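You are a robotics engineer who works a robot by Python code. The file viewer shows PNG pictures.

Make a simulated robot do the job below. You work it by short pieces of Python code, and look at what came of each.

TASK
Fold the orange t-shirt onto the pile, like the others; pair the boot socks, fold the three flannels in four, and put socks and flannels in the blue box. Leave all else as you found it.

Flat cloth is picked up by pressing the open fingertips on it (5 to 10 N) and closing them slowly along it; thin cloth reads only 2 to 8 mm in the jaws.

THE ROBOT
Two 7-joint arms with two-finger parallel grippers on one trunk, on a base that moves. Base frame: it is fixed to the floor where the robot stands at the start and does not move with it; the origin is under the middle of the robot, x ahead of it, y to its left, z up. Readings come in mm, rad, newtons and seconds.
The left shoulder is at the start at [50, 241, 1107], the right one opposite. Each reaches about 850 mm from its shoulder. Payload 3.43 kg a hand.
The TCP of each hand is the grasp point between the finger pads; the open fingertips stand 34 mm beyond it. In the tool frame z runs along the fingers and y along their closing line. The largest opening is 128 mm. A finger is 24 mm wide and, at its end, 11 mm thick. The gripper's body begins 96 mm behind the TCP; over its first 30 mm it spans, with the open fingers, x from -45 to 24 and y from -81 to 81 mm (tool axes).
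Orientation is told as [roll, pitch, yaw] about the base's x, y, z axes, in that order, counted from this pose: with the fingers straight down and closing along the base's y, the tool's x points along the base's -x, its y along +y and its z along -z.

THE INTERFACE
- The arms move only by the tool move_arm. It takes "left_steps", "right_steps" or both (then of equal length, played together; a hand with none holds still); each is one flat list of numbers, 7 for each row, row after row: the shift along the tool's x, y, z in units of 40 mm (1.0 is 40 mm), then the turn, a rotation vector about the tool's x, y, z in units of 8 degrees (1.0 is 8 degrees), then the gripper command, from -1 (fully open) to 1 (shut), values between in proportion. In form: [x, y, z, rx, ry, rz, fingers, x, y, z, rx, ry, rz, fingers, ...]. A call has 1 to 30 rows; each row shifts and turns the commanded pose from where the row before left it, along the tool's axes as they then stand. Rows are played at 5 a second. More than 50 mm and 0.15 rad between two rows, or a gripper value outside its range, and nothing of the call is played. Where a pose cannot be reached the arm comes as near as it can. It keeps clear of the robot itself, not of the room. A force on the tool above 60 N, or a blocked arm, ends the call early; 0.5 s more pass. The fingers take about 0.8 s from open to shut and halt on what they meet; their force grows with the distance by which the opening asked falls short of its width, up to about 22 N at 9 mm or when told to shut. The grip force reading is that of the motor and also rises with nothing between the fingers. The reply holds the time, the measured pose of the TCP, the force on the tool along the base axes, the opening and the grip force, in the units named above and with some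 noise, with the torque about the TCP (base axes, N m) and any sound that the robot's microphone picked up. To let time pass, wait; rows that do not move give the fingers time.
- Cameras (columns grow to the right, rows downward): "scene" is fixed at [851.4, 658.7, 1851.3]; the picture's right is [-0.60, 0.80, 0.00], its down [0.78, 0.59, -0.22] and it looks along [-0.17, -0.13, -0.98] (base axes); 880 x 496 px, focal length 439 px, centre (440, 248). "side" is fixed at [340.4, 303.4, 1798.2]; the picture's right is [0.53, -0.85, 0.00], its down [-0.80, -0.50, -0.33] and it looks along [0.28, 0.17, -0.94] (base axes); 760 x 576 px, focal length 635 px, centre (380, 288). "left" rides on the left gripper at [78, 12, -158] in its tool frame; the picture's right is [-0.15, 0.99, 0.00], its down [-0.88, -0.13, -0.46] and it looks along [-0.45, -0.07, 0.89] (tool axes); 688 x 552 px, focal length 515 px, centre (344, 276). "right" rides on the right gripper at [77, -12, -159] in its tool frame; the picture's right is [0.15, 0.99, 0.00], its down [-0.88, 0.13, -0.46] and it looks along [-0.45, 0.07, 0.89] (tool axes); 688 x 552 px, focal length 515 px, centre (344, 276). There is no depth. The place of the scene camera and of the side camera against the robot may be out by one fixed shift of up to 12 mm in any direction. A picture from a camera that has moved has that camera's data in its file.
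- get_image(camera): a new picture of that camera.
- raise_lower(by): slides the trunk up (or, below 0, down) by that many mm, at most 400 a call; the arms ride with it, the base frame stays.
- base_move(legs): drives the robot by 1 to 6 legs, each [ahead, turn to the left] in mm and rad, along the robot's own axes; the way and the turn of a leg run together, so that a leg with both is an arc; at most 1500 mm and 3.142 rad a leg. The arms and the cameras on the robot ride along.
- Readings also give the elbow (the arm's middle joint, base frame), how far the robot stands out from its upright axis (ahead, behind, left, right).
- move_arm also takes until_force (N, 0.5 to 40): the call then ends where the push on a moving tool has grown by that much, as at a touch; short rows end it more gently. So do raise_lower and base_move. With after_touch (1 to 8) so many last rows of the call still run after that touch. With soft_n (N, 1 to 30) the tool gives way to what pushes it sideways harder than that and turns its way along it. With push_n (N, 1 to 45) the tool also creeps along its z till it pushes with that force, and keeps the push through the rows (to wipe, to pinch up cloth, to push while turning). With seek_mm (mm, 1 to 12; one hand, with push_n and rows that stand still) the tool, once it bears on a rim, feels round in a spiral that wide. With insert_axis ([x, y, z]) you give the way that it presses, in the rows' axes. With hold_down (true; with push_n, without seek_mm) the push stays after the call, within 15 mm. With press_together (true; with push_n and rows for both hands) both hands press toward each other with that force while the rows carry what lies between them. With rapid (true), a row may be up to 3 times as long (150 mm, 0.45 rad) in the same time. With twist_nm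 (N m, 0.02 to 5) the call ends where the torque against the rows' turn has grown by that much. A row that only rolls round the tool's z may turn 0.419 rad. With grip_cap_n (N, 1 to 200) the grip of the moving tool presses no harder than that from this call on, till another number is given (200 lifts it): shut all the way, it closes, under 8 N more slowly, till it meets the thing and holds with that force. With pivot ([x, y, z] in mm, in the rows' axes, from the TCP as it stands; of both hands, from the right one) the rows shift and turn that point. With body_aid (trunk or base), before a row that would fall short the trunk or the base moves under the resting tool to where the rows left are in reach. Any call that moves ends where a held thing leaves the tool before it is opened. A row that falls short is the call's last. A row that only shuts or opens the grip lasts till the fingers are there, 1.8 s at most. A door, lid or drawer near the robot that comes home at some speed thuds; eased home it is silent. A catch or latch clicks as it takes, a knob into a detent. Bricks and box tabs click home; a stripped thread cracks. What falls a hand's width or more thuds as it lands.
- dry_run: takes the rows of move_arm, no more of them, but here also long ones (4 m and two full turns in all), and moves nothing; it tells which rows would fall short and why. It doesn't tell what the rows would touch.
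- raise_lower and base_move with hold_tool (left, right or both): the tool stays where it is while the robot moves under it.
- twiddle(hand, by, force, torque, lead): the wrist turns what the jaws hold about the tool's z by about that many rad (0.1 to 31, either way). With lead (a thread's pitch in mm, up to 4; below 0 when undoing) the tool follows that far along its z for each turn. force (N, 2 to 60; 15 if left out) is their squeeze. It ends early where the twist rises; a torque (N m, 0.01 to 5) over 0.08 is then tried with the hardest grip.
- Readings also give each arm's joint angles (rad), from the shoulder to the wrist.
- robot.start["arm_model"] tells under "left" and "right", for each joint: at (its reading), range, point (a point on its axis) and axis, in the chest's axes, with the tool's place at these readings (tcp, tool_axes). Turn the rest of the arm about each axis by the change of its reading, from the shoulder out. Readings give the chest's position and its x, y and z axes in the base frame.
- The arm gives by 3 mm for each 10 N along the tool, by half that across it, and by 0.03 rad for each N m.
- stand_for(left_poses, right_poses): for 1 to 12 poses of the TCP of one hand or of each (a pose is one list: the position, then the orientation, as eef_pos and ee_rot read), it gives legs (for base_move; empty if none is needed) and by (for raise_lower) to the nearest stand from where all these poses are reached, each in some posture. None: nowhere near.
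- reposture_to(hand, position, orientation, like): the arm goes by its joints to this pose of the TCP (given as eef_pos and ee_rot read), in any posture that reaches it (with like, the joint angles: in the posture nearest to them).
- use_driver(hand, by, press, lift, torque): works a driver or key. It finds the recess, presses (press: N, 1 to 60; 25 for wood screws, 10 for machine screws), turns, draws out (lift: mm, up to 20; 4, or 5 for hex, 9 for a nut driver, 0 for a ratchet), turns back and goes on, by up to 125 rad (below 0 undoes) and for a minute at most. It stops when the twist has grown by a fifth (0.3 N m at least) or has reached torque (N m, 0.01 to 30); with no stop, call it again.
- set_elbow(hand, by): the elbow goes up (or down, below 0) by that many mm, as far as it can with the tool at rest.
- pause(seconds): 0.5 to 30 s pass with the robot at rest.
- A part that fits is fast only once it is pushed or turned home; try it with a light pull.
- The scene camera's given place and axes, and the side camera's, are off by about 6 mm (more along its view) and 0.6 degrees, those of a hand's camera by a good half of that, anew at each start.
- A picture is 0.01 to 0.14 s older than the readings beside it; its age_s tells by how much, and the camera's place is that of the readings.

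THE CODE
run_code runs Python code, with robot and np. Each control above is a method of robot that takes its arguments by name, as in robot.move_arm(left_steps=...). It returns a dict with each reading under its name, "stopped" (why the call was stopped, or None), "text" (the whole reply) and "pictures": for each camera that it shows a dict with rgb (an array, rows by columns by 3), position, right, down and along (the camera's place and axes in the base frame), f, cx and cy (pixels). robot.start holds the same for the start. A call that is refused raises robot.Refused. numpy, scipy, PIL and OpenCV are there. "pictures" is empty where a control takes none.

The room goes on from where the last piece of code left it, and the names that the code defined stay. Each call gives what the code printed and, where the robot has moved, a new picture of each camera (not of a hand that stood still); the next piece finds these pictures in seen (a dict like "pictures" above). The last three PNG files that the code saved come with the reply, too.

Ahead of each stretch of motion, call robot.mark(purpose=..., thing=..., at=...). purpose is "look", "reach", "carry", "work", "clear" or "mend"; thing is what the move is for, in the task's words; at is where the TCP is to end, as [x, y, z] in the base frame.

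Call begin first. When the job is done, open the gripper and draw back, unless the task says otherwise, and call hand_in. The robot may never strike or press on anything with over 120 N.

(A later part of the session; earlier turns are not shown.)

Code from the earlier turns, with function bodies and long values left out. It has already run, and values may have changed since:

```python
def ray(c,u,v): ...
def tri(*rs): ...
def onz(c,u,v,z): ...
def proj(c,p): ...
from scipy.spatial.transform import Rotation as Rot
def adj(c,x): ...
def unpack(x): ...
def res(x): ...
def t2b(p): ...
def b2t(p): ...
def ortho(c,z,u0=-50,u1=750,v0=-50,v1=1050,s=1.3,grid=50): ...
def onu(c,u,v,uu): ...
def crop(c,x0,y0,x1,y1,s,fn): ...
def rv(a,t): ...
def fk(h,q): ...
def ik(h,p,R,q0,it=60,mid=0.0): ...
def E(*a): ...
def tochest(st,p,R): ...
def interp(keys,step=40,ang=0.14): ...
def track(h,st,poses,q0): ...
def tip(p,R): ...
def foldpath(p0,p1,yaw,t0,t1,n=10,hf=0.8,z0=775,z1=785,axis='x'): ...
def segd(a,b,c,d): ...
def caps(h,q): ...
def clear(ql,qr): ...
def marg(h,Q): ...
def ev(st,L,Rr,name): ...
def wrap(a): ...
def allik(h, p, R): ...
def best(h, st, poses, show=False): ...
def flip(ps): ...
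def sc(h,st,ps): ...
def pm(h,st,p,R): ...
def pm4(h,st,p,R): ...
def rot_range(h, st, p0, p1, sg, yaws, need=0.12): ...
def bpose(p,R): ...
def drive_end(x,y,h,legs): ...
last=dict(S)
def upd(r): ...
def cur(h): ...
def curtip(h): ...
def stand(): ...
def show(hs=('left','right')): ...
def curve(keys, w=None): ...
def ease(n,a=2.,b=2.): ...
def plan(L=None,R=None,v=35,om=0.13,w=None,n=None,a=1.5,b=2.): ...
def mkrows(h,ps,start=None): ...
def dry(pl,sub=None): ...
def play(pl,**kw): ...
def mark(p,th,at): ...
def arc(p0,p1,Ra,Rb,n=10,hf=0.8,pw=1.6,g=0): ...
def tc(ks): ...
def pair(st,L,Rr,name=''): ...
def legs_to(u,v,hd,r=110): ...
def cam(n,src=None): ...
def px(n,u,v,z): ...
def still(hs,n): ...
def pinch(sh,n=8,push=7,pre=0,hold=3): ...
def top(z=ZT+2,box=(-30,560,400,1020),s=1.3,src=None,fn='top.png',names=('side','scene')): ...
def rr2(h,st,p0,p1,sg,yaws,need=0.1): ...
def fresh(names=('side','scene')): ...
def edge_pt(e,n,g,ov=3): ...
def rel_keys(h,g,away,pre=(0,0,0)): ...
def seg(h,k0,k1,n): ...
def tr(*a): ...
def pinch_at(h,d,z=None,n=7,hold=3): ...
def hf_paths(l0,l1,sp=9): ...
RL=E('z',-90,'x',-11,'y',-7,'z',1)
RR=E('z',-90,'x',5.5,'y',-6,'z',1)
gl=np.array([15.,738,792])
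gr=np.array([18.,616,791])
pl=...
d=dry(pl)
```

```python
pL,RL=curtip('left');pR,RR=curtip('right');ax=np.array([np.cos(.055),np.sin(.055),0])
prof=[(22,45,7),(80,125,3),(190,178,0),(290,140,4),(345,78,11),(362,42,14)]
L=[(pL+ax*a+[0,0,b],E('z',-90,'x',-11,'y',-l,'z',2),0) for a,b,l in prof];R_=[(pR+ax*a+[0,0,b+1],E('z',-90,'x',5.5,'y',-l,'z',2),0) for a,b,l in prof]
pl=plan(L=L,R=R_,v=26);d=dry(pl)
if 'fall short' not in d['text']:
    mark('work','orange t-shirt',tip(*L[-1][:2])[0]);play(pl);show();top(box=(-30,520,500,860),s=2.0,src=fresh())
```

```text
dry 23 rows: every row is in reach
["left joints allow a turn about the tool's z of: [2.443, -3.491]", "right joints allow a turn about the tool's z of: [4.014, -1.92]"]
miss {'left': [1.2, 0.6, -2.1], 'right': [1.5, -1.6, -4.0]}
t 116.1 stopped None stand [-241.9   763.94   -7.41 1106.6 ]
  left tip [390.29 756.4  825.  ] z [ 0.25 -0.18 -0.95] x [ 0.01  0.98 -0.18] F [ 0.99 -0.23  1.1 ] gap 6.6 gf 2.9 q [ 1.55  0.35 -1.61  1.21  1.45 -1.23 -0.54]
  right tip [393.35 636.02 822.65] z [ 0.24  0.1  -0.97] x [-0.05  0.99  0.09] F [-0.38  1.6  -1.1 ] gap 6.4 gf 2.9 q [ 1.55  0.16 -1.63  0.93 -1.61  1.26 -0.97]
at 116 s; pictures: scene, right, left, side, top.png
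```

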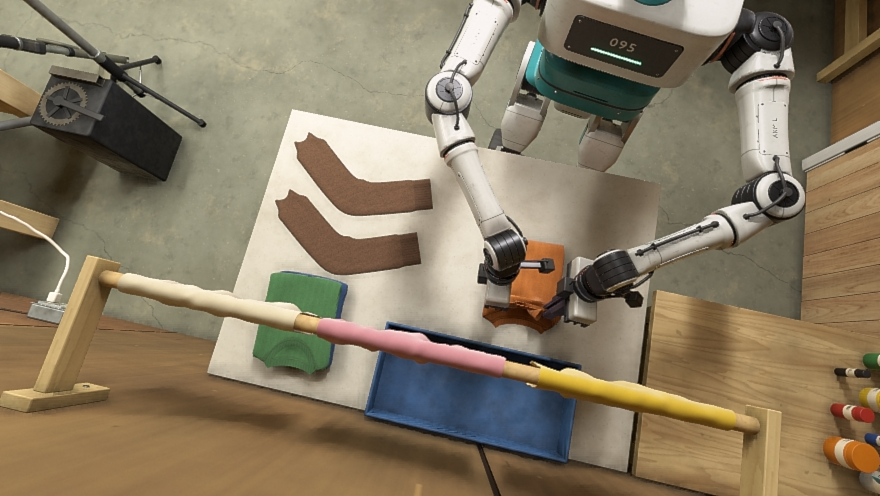

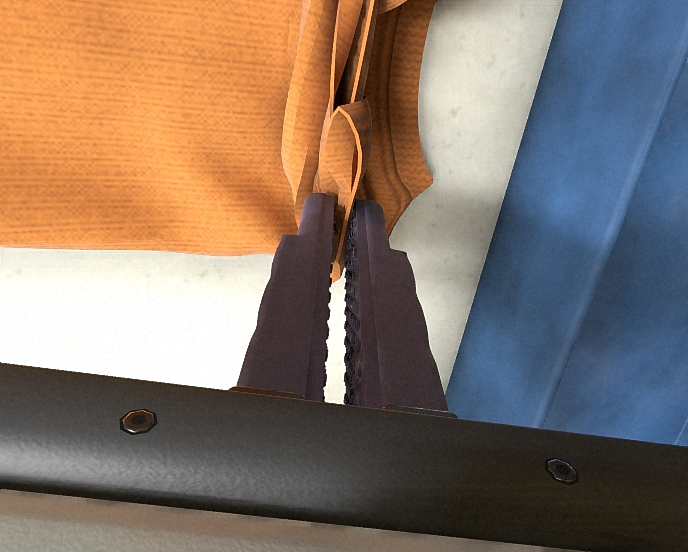

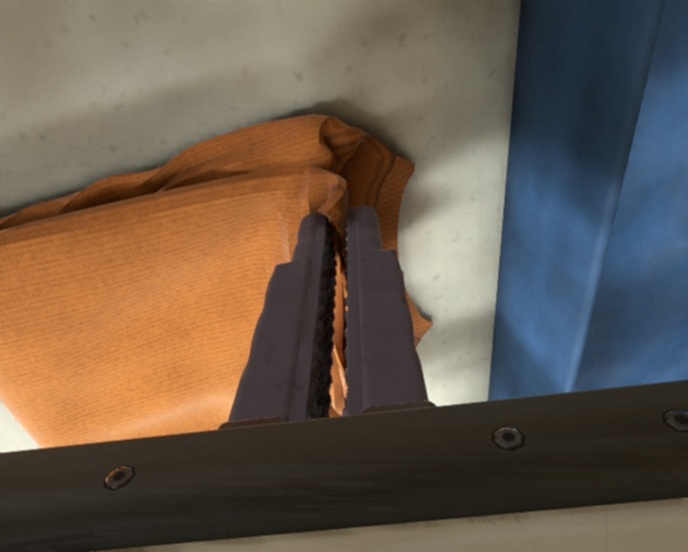

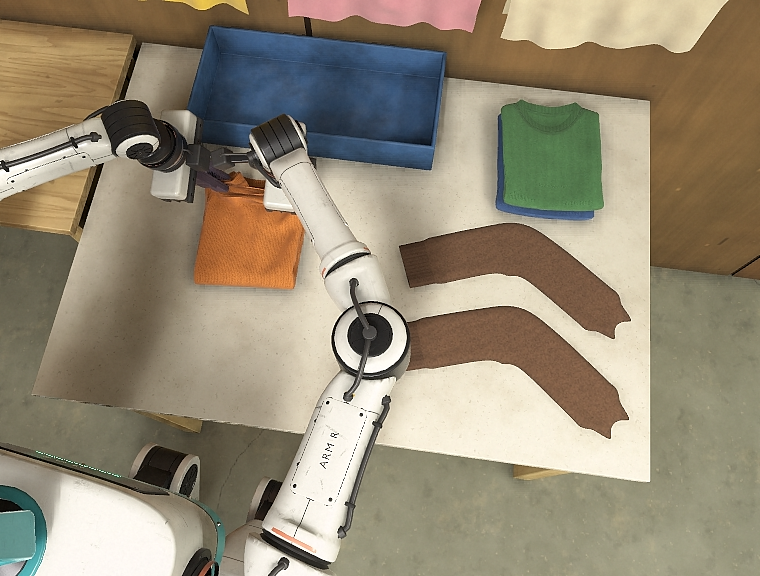

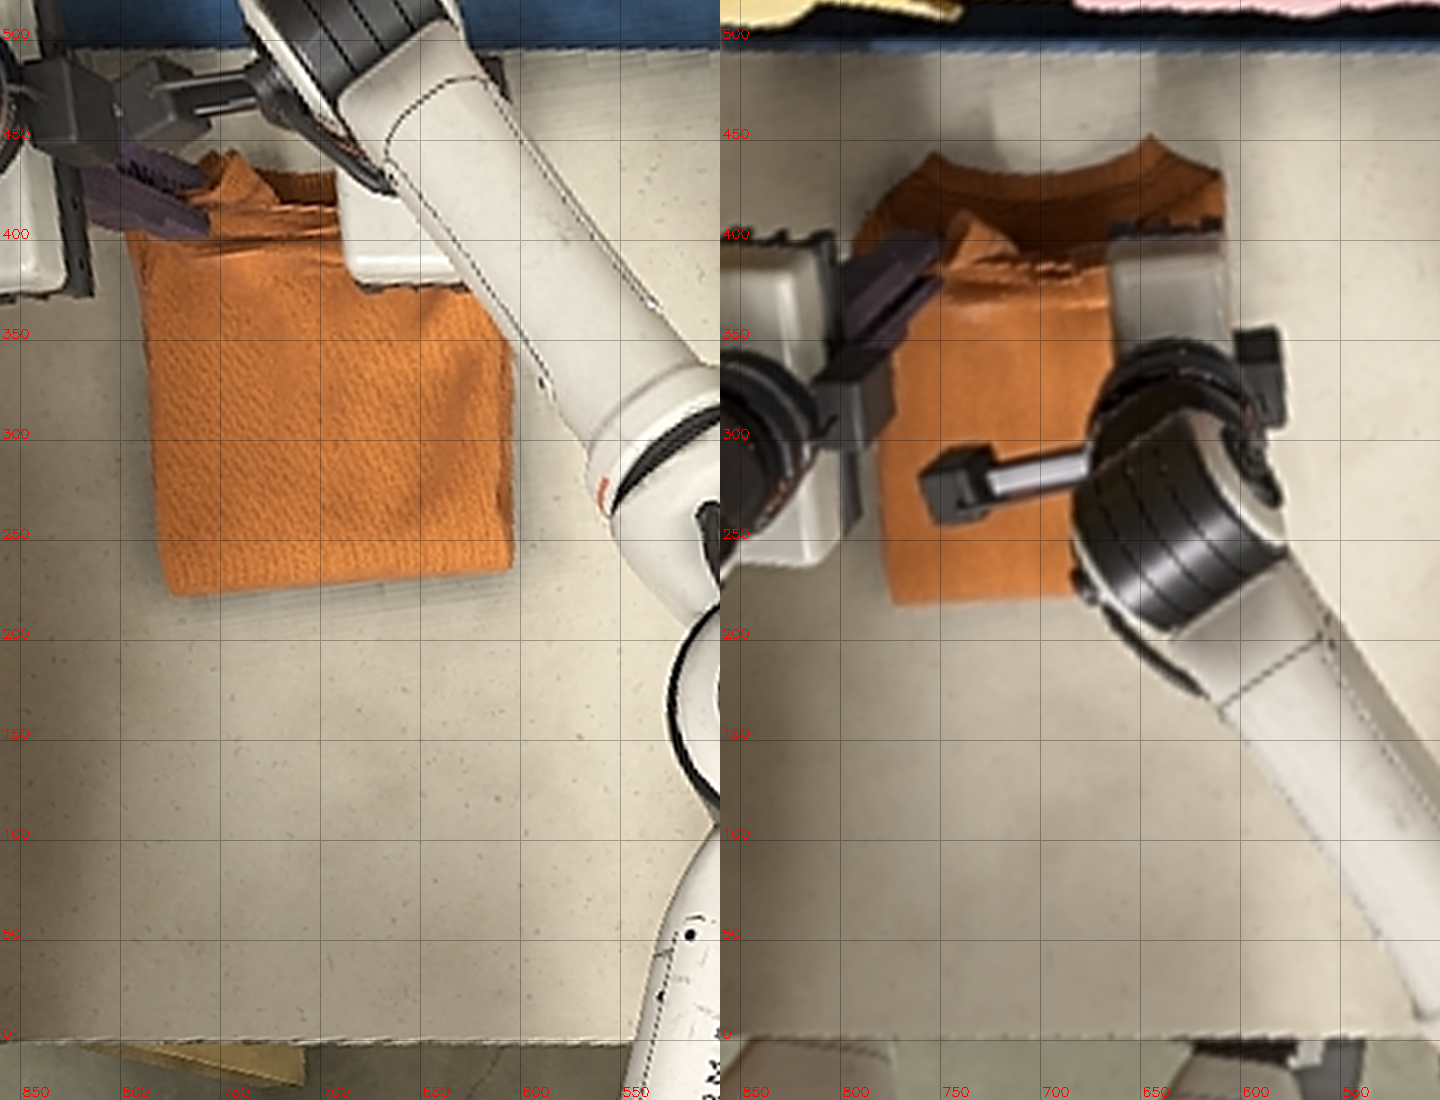

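```python
pL,RL=curtip('left');pR,RR=curtip('right')
def Eh(sp,l): return E('z',-90,'x',sp,'y',-l,'z',2)
def ks(p,sp,ls):
    p=np.array([p[0],p[1],0])
    return [(p+ax*4+[0,0,816],Eh(sp,ls[0]),0),(p+ax*9+[0,0,815],Eh(sp,ls[0]),18),(p+ax*10+[0,0,815],Eh(sp,ls[0]),18),(p+ax*56+[0,0,815.5],Eh(sp,ls[1]),18),(p+ax*52+[0,0,860],Eh(sp,ls[2]),24)]
L=ks(pL,-11,(12,18,20));R_=ks(pR,5.5,(14,23,24))
pl=plan(L=L,R=R_,w=[2,2,2,6,2.5],n=14,a=1,b=1)
d=dry(pl)
if 'fall short' not in d['text']:
    mark('clear','orange t-shirt',tip(*L[-1][:2])[0]);play(pl);show();top(box=(150,520,540,860),s=2.4,src=fresh())
```

```text
dry 14 rows: every row is in reach
["left joints allow a turn about the tool's z of: [2.269, -3.665]", "right joints allow a turn about the tool's z of: [4.014, -1.92]"]
miss {'left': [-0.3, -0.4, 0.7], 'right': [0.4, -0.5, -0.1]}
t 119.8 stopped None stand [-241.9   763.94   -7.41 1105.9 ]
  left tip [441.89 758.88 860.72] z [ 0.34 -0.18 -0.92] x [ 0.03  0.98 -0.18] F [ 2.81 -0.82  0.9 ] gap 22.7 gf 0.1 q [ 1.59  0.29 -1.6   1.05  1.44 -1.2  -0.65]
  right tip [445.69 638.39 859.91] z [ 0.4   0.11 -0.91] x [-0.07  0.99  0.09] F [1.78 2.27 0.1 ] gap 22.4 gf 0.1 q [ 1.59  0.13 -1.62  0.85 -1.67  1.15 -1.01]
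at 120 s; pictures: scene, right, left, side, top.png
```

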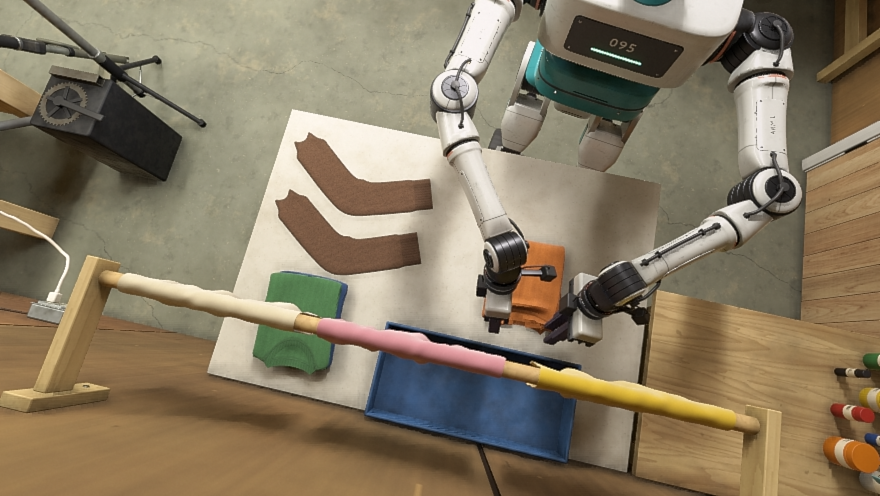

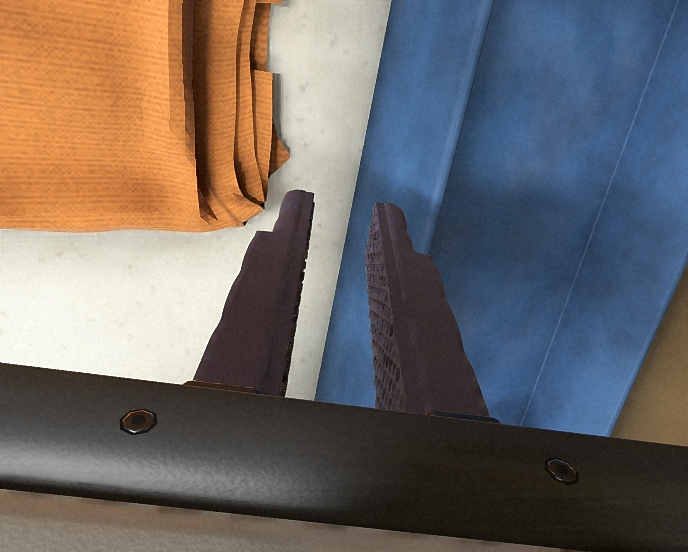

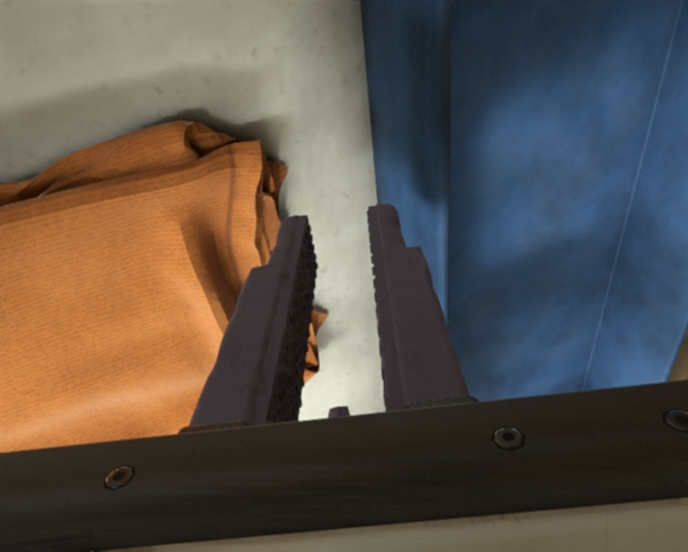

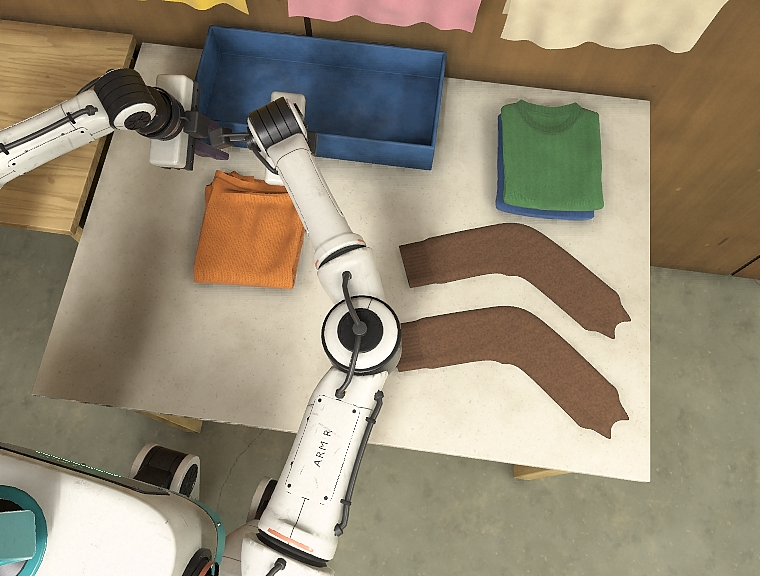

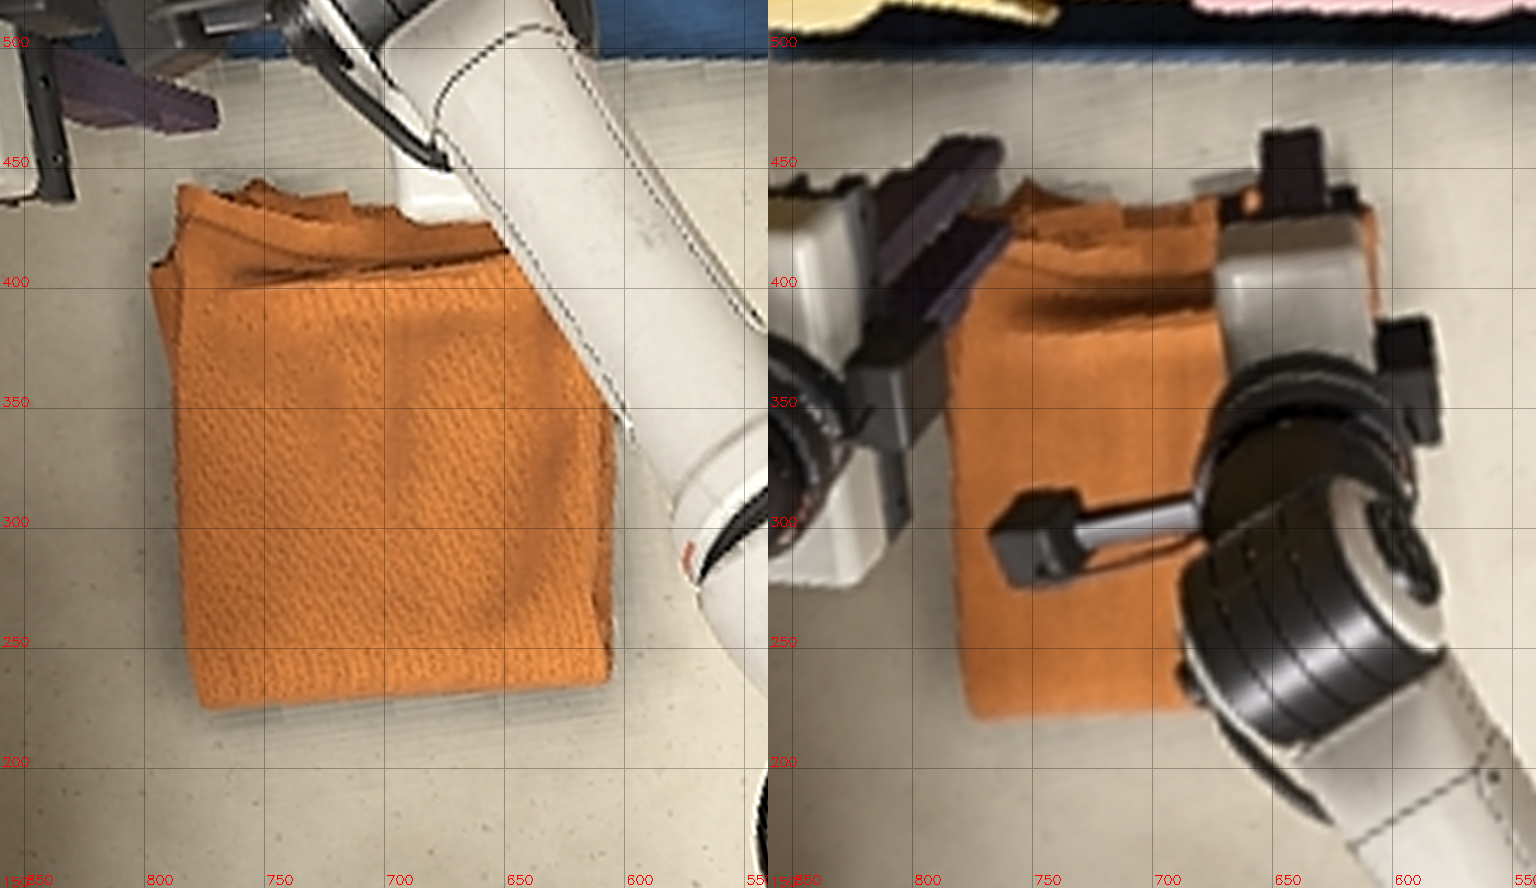

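```python
st2=(-242-292,764+38,-7.4,1106)
def P(l,yaw=-90,z=0): return E('z',yaw,'y',-l,'z',z)
seq=[((-45,580,900),P(45)),((-100,715,800),P(88,z=4)),((-8,724,785),P(88,z=4)),((0,700,860),P(60)),((0,660,990),P(15)),((0,660,1000),P(15,-180)),((0,660,1000),P(15,-270)),((30,660,1010),P(45,-270))]
ps=interp([tip(*k) for k in seq],40,0.15)
Q,er=track('right',st2,ps,last['right_joint angles']);print(er.max(0),marg('right',Q));print(Q[::5])
print([b[0] for b in best('right',st2,ps)])
stB=(-195,330,0,1106)
ps2=interp([tip(*k) for k in[((370,130,1010),P(45,-270)),((620,190,990),P(85,-270,4)),((490,186,825),P(66,-270,4))]],40,0.15)
Q2,er=track('right',stB,ps2,Q[-1]);print(er.max(0),marg('right',Q2));print(Q2[::3])
```

```text
[65.38  0.32] [0.81 0.03 0.03 0.09 0.03 0.03 0.28]
[[ 1.74  0.9  -1.81  2.32 -2.36  1.26 -0.1 ]
 [ 1.69 -0.3  -2.54  2.2  -2.83  1.96  1.34]
 [ 1.7  -0.25 -2.54  1.92 -2.83  1.67  1.22]
 [ 1.88  0.43 -1.94  2.05 -2.25  1.23  0.13]
 [ 2.01  0.37 -1.74  1.47 -1.37  1.46 -0.48]
 [ 2.04  0.36 -1.76  1.46 -1.35  1.45  0.23]
 [ 2.05  0.36 -1.76  1.45 -1.34  1.45  0.93]
 [ 2.05  0.36 -1.77  1.45 -1.33  1.45  1.65]
 [ 2.08  0.36 -1.81  1.45 -1.3   1.42  2.35]
 [ 1.46  0.47 -1.13  1.93 -2.29  1.68  2.68]]
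[-8.99, -0.24]
[65.36  0.38] [1.49 0.88 1.02 0.42 0.03 0.33 0.03]
[[ 1.37  0.8  -1.    2.09 -2.22  1.68  2.63]
 [ 1.28  0.71 -1.14  1.89 -2.65  1.3   2.64]
 [ 1.39  0.57 -1.49  1.5  -2.83  0.87  2.97]
 [ 1.23  0.57 -1.44  1.54 -2.83  0.88  2.97]
 [ 1.1   0.65 -1.48  1.73 -2.83  1.    2.97]]
at 120 s; pictures: none, as the robot has not moved
```

```python
for y0,y1 in[(90,-90),(90,270),(-90,90),(-90,-270)]:
    ym=(y0+y1)/2
    seq=[((-100,715,800),P(88,y0,4)),((-8,724,785),P(88,y0,4)),((0,700,860),P(60,y0)),((0,660,990),P(15,y0)),((0,660,1000),P(15,ym)),((0,660,1000),P(15,y1)),((30,660,1010),P(45,y1))]
    ps=interp([tip(*k) for k in seq],40,0.15);b=best('right',st2,ps)
    ps2=interp([tip(*k) for k in[((370,130,1010),P(45,y1)),((620,190,990),P(85,y1,4)),((490,186,825),P(66,y1,4))]],40,0.15);b2=best('right',stB,ps2)
    print(y0,y1,[x[0] for x in b],[x[0] for x in b2])
    if b[0][0]>0.05: print(b[0][1][::8]);print(b2[0][1][::4])
```

```text
90 -90 [0.3, -8.99] [0.33, -0.22]
[[ 0.58  0.52 -1.76  2.02 -1.06 -1.48  0.14]
 [ 1.63  0.45 -1.84  2.1   0.55 -1.39  0.17]
 [ 2.13  0.34 -1.89  1.46  1.89 -1.36 -0.22]
 [ 2.14  0.34 -1.89  1.45  1.9  -1.37  0.91]
 [ 2.14  0.34 -1.89  1.45  1.9  -1.37  2.05]]
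[[ 1.47  0.84 -1.12  2.09  0.97 -1.62  2.67]
 [ 0.96  0.5  -0.76  1.78  0.22 -1.24  2.37]
 [ 0.87  0.34 -0.78  1.4  -0.17 -0.75  2.5 ]
 [ 0.6   0.44 -0.79  1.7  -0.09 -0.97  2.47]]
90 270 [-9.0, -8.99] [0.33, -0.22]
-90 90 [-0.77, -9.0] [0.42, -0.22]
-90 -270 [-8.99, -0.24] [0.42, -0.22]
at 120 s; pictures: none, as the robot has not moved
```

```python
RLp=E('y',-12,'z',3);pp=np.array([312.,692,816])
pl=plan(L=[((345,715,858),E('z',-25,'y',-14,'x',-3),90),(pp+[3,0,22],RLp,100),(pp,RLp,100)],R=[((330,530,905),E('z',-90,'y',-20),60),((230,480,925),E('z',-90,'y',-20),90),((200,470,930),E('z',-90,'y',-20),90)],w=[4,2,1.2],om=0.145)
d=dry(pl)
if 'fall short' not in d['text']:
    mark('reach','orange t-shirt',tip(pp,RLp)[0]);play(pl);play(still(['left'],7),push_n=4);show()
```

```text
dry 16 rows: every row is in reach
["left joints allow a turn about the tool's z of: [4.189, -1.745]", "right joints allow a turn about the tool's z of: [3.665, -2.269]"]
miss {'left': [0.8, -0.6, -0.1], 'right': [-0.5, 0.2, -0.4]}
["left joints allow a turn about the tool's z of: [4.189, -1.745]"]
miss {'left': [1.8, 0.7, -7.1]}
t 125.0 stopped None stand [-241.9   763.94   -7.41 1105.5 ]
  left tip [314.62 692.07 808.83] z [ 0.21  0.01 -0.98] x [-0.98 -0.05 -0.21] F [ 0.49 -1.1   0.7 ] gap 100.4 gf 0.0 q [ 1.54  0.1  -1.63  1.21  1.36 -1.45  1.32]
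  right tip [199.71 470.18 929.68] z [ 0.34 -0.   -0.94] x [-0.  1. -0.] F [ 2.14  2.33 -4.3 ] gap 90.2 gf 0.1 q [ 1.85  1.02 -1.63  2.07 -1.64  1.45 -0.65]
at 125 s; pictures: scene, right, left, side
```

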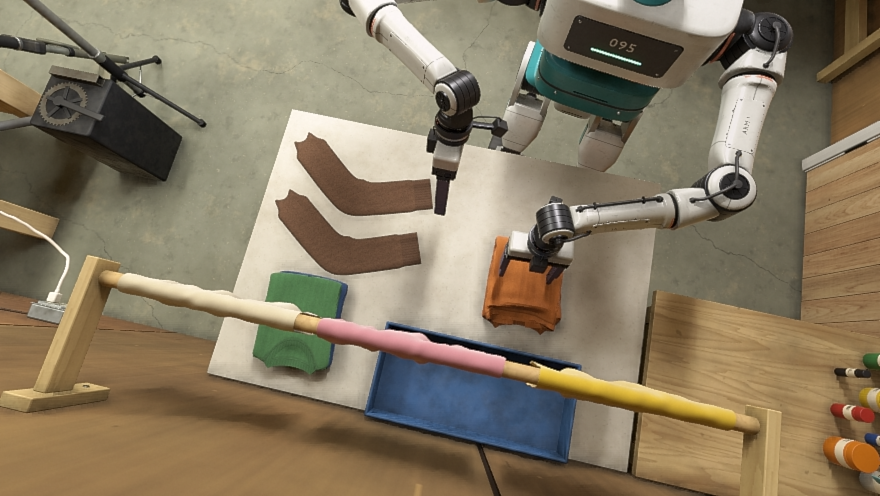

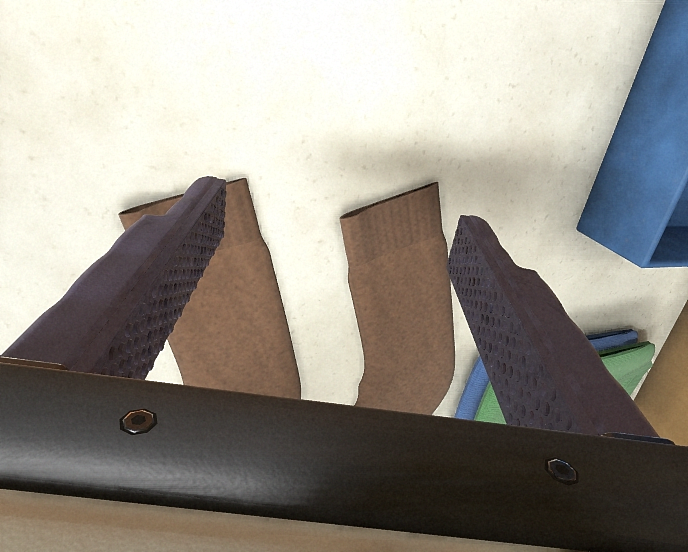

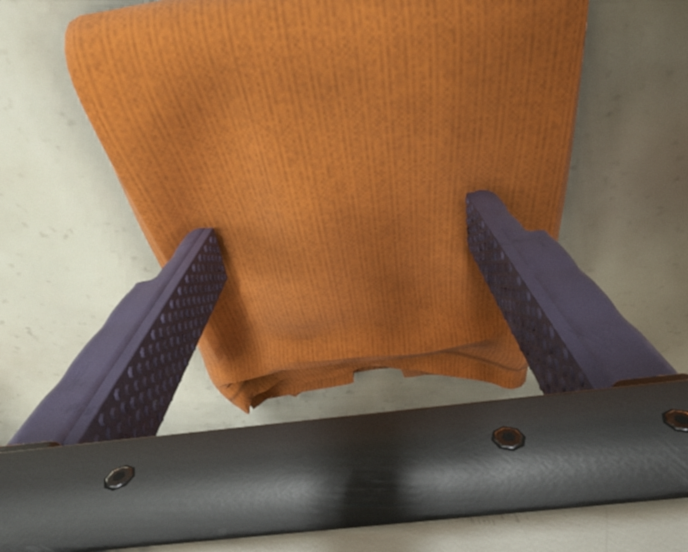

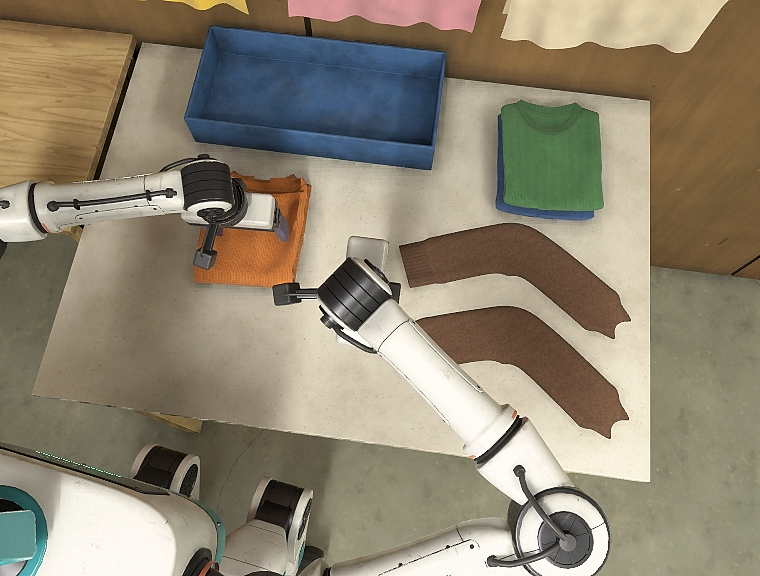

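```python
p,R=curtip('left')
play({'left':[(p-[0,0,4],R,100),(p-[0,0,8],R,100)]+[(p-[0,0,8],R,100)]*6},push_n=5);show(['left'])
```

```text
["left joints allow a turn about the tool's z of: [4.189, -1.745]"]
miss {'left': [0.4, -0.3, -5.5]}
t 127.0 stopped None stand [-241.9   763.94   -7.41 1105.5 ]
  left tip [315.03 691.77 795.33] z [ 0.21  0.01 -0.98] x [-0.98 -0.05 -0.21] F [0.88 0.26 1.9 ] gap 100.2 gf 0.1 q [ 1.51  0.09 -1.64  1.2   1.34 -1.43  1.32]
at 127 s; pictures: scene, left, side
```

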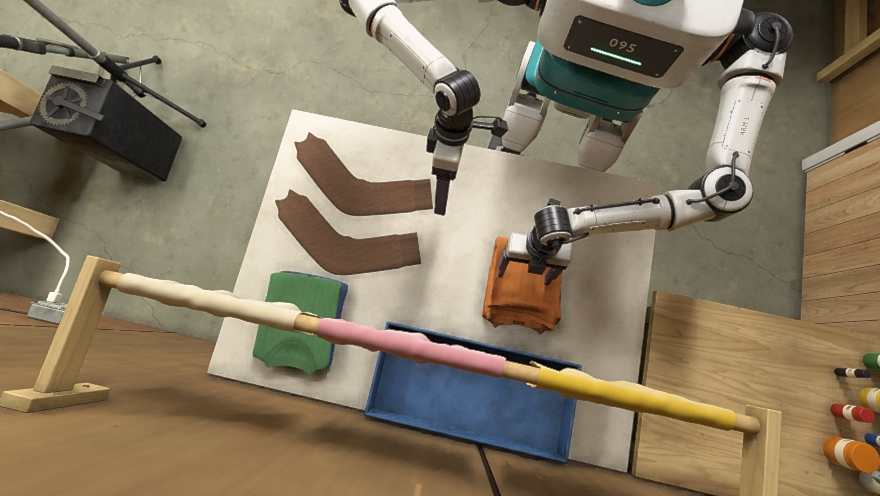

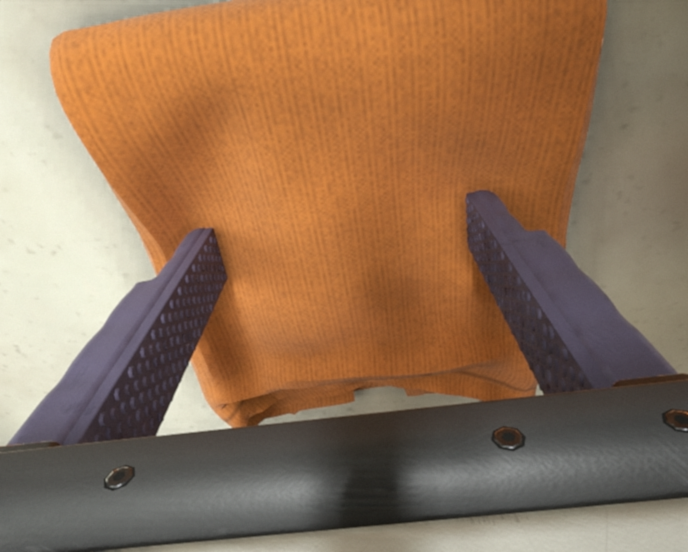

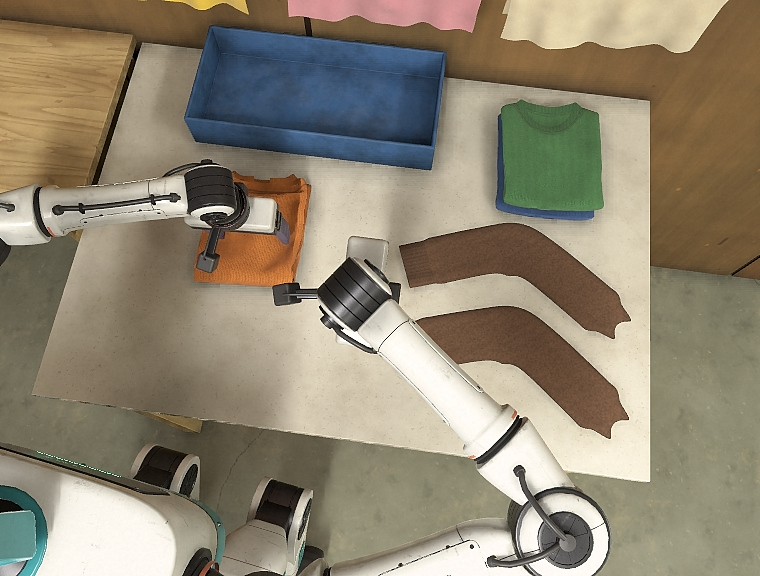

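```python
p,R=curtip('left')
play({'left':[(p-[0,0,1.5],R,100)]*4},push_n=5);show(['left'])
mark('carry','orange t-shirt',(20,730,828))
r=upd(robot.base_move(legs=[[-70,0]]));show(['left']);top(box=(50,520,540,860),s=2.2,src=fresh())
```

```text
["left joints allow a turn about the tool's z of: [4.189, -1.745]"]
miss {'left': [0.4, 0.3, -1.1]}
t 128.2 stopped None stand [-241.9   763.94   -7.41 1105.6 ]
  left tip [315.47 692.08 792.73] z [ 0.21  0.01 -0.98] x [-0.98 -0.05 -0.21] F [-0.97  0.76  4.6 ] gap 100.2 gf 0.1 q [ 1.51  0.09 -1.64  1.2   1.34 -1.42  1.32]
t 129.6 stopped None stand [-313.29  774.34   -7.69 1105.5 ]
  left tip [246.54 701.61 792.93] z [ 0.21  0.01 -0.98] x [-0.98 -0.05 -0.21] F [-0.14  1.16  3.8 ] gap 100.2 gf 0.0 q [ 1.51  0.09 -1.64  1.2   1.34 -1.43  1.32]
at 130 s; pictures: scene, right, left, side, top.png
```

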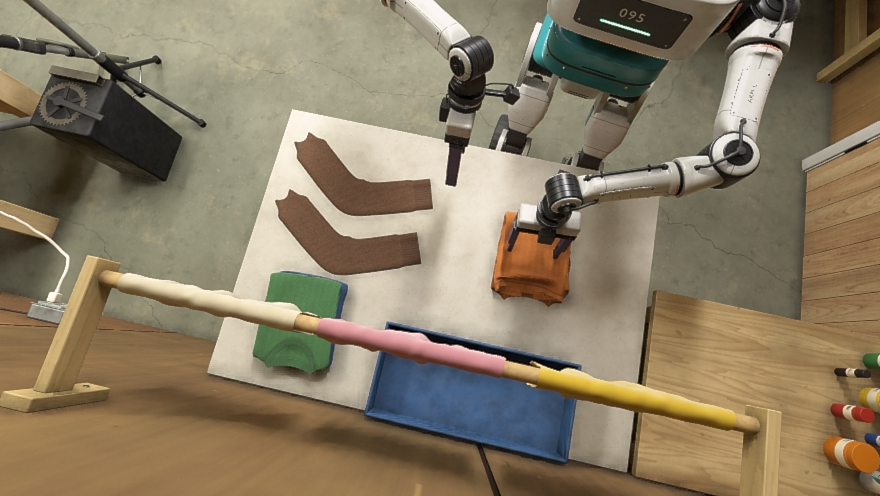

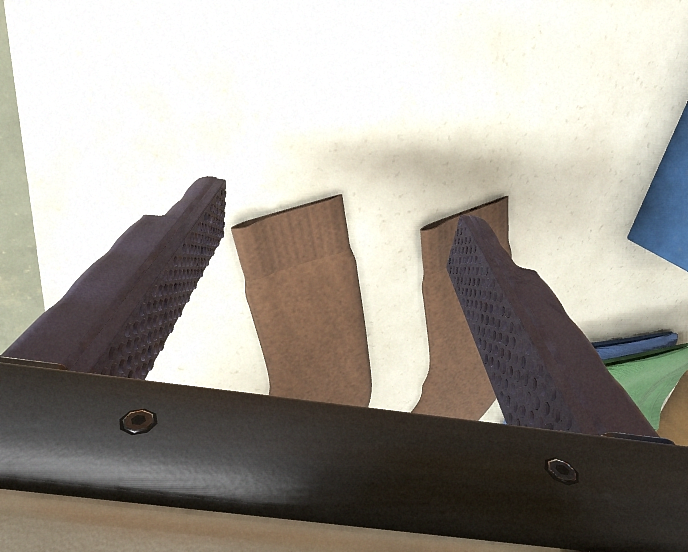

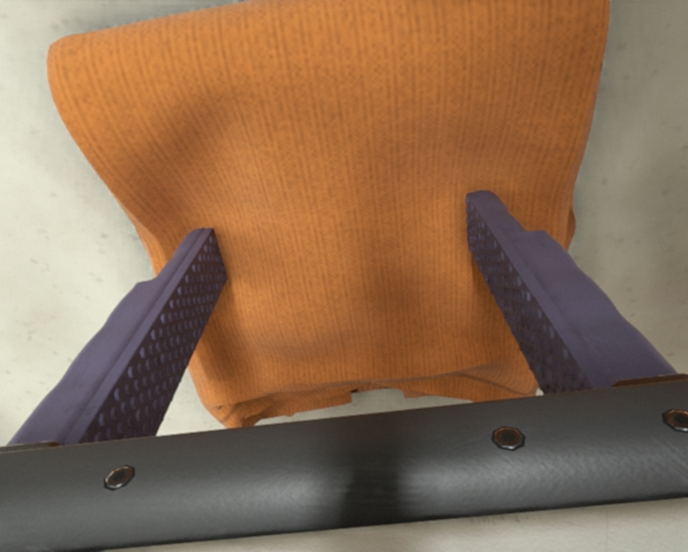

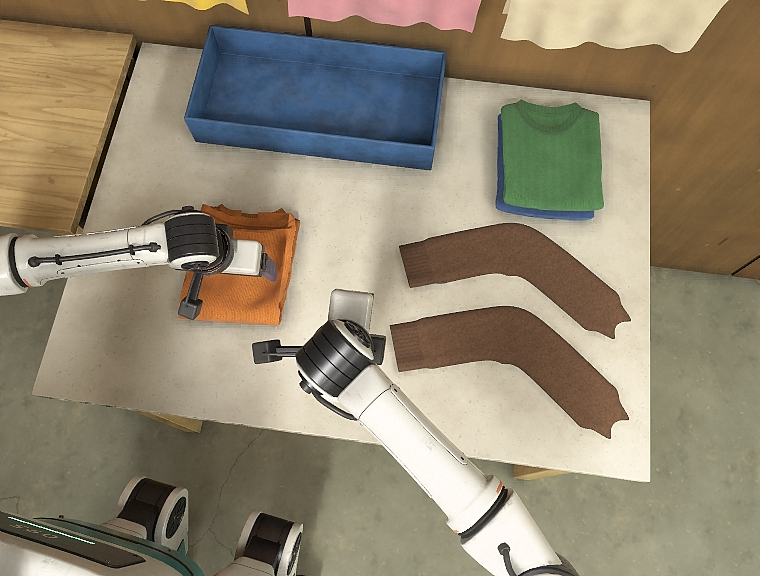

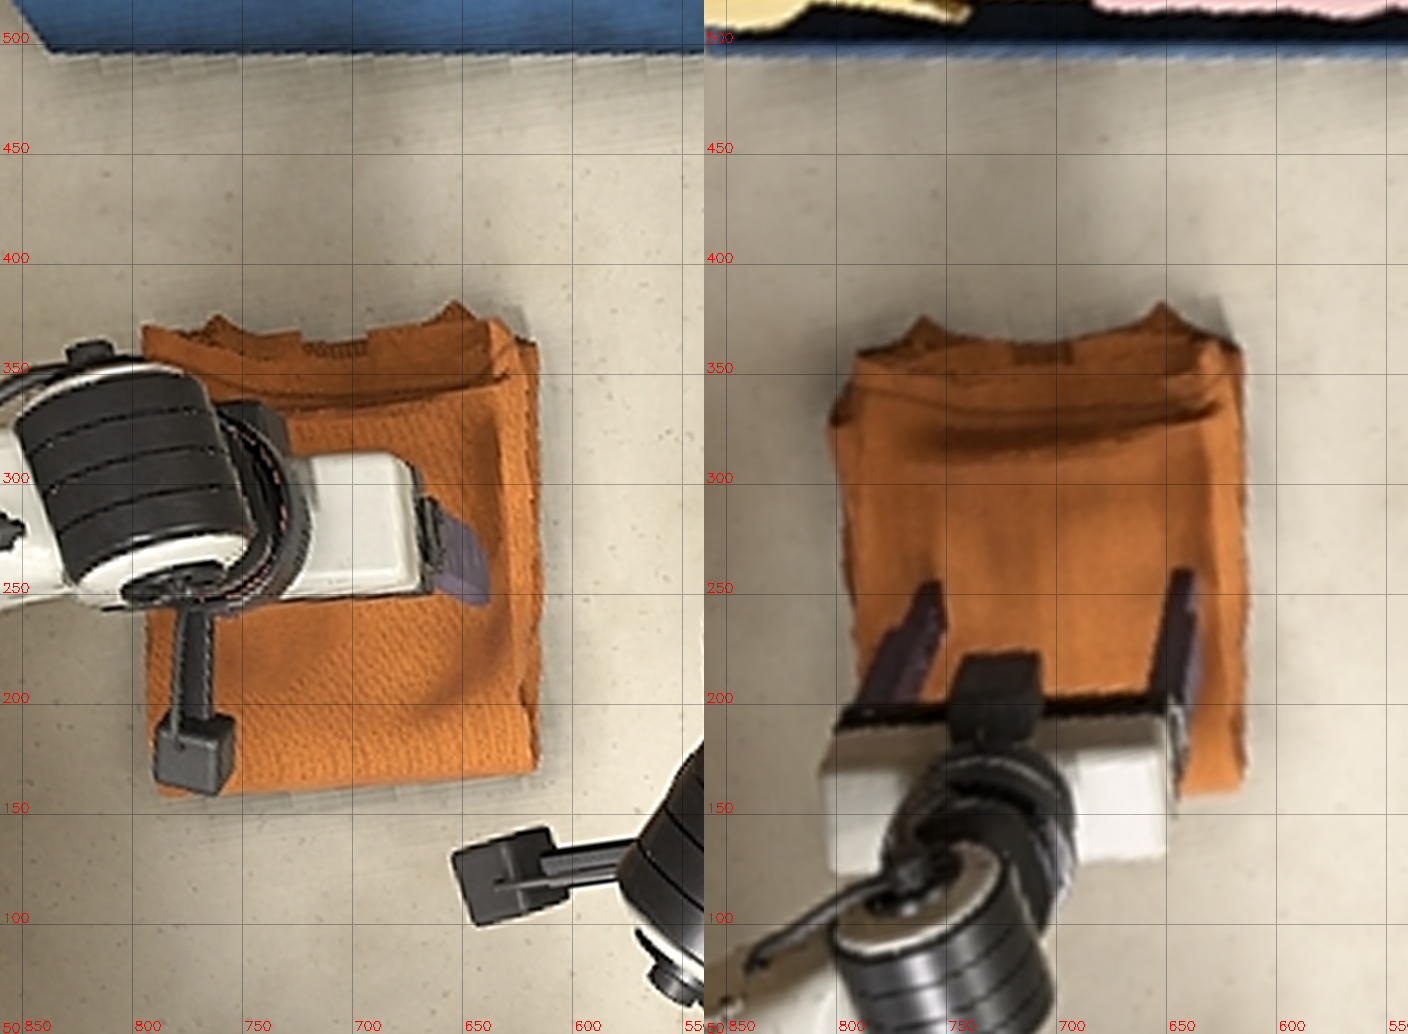

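```python
r=upd(robot.base_move(legs=[[-219,0]]));show();top(box=(-150,300,560,900),s=2.2,src=fresh())
st=stand()
def jpath(h,q0,q1,st,n=10):
    Rz=Rot.from_euler('z',st[2],degrees=True).as_matrix();out=[]
    for s in np.linspace(0,1,n+1):
        p,R,Pj,A=fk(h,np.array(q0)*(1-s)+np.array(q1)*s);out.append(np.r_[Rz@(p+34*R[:,2])+[st[0],st[1],st[3]],Rz@Pj[3]+[st[0],st[1],st[3]]])
    return np.array(out)
tg=((-130,715,800),P(85,90,2))
qn=ik('right',*tochest(st,*tip(*tg)),[0.9,0.6,-1.6,2.05,-0.4,-1.4,0.14],mid=0.1);print(qn)
print(jpath('right',last['right_joint angles'],qn[0],st).round(0))
```

```text
t 131.5 stopped None stand [-533.82  803.81   -7.69 1105.5 ]
  left tip [ 26.2  730.53 793.53] z [ 0.21  0.01 -0.98] x [-0.98 -0.05 -0.21] F [-0.52 -1.41  2.2 ] gap 100.2 gf 0.0 q [ 1.51  0.09 -1.64  1.2   1.34 -1.43  1.32]
  right tip [-89.08 508.32 929.91] z [ 0.35 -0.   -0.94] x [ 0.  1. -0.] F [ 1.14  0.59 -1.5 ] gap 90.2 gf 0.1 q [ 1.85  1.02 -1.63  2.07 -1.64  1.45 -0.65]
(array([ 0.47,  0.52, -1.71,  2.1 , -1.09, -1.51,  0.04]), np.float64(0.050781781655479925), np.float64(0.00014289432537252243))
[[ -90.  507.  930. -381.  283. 1153.]
 [ -89.  601.  890. -362.  290. 1131.]
 [-101.  690.  870. -347.  298. 1104.]
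 [-115.  765.  871. -336.  307. 1074.]
 [-124.  820.  886. -330.  318. 1042.]
 [-124.  851.  905. -330.  329. 1009.]
 [-114.  857.  917. -335.  342.  975.]
 [-100.  842.  915. -346.  357.  941.]
 [ -92.  809.  892. -363.  372.  909.]
 [ -99.  765.  852. -385.  389.  880.]
 [-130.  715.  800. -412.  407.  855.]]
at 132 s; pictures: scene, right, left, side, top.png
```

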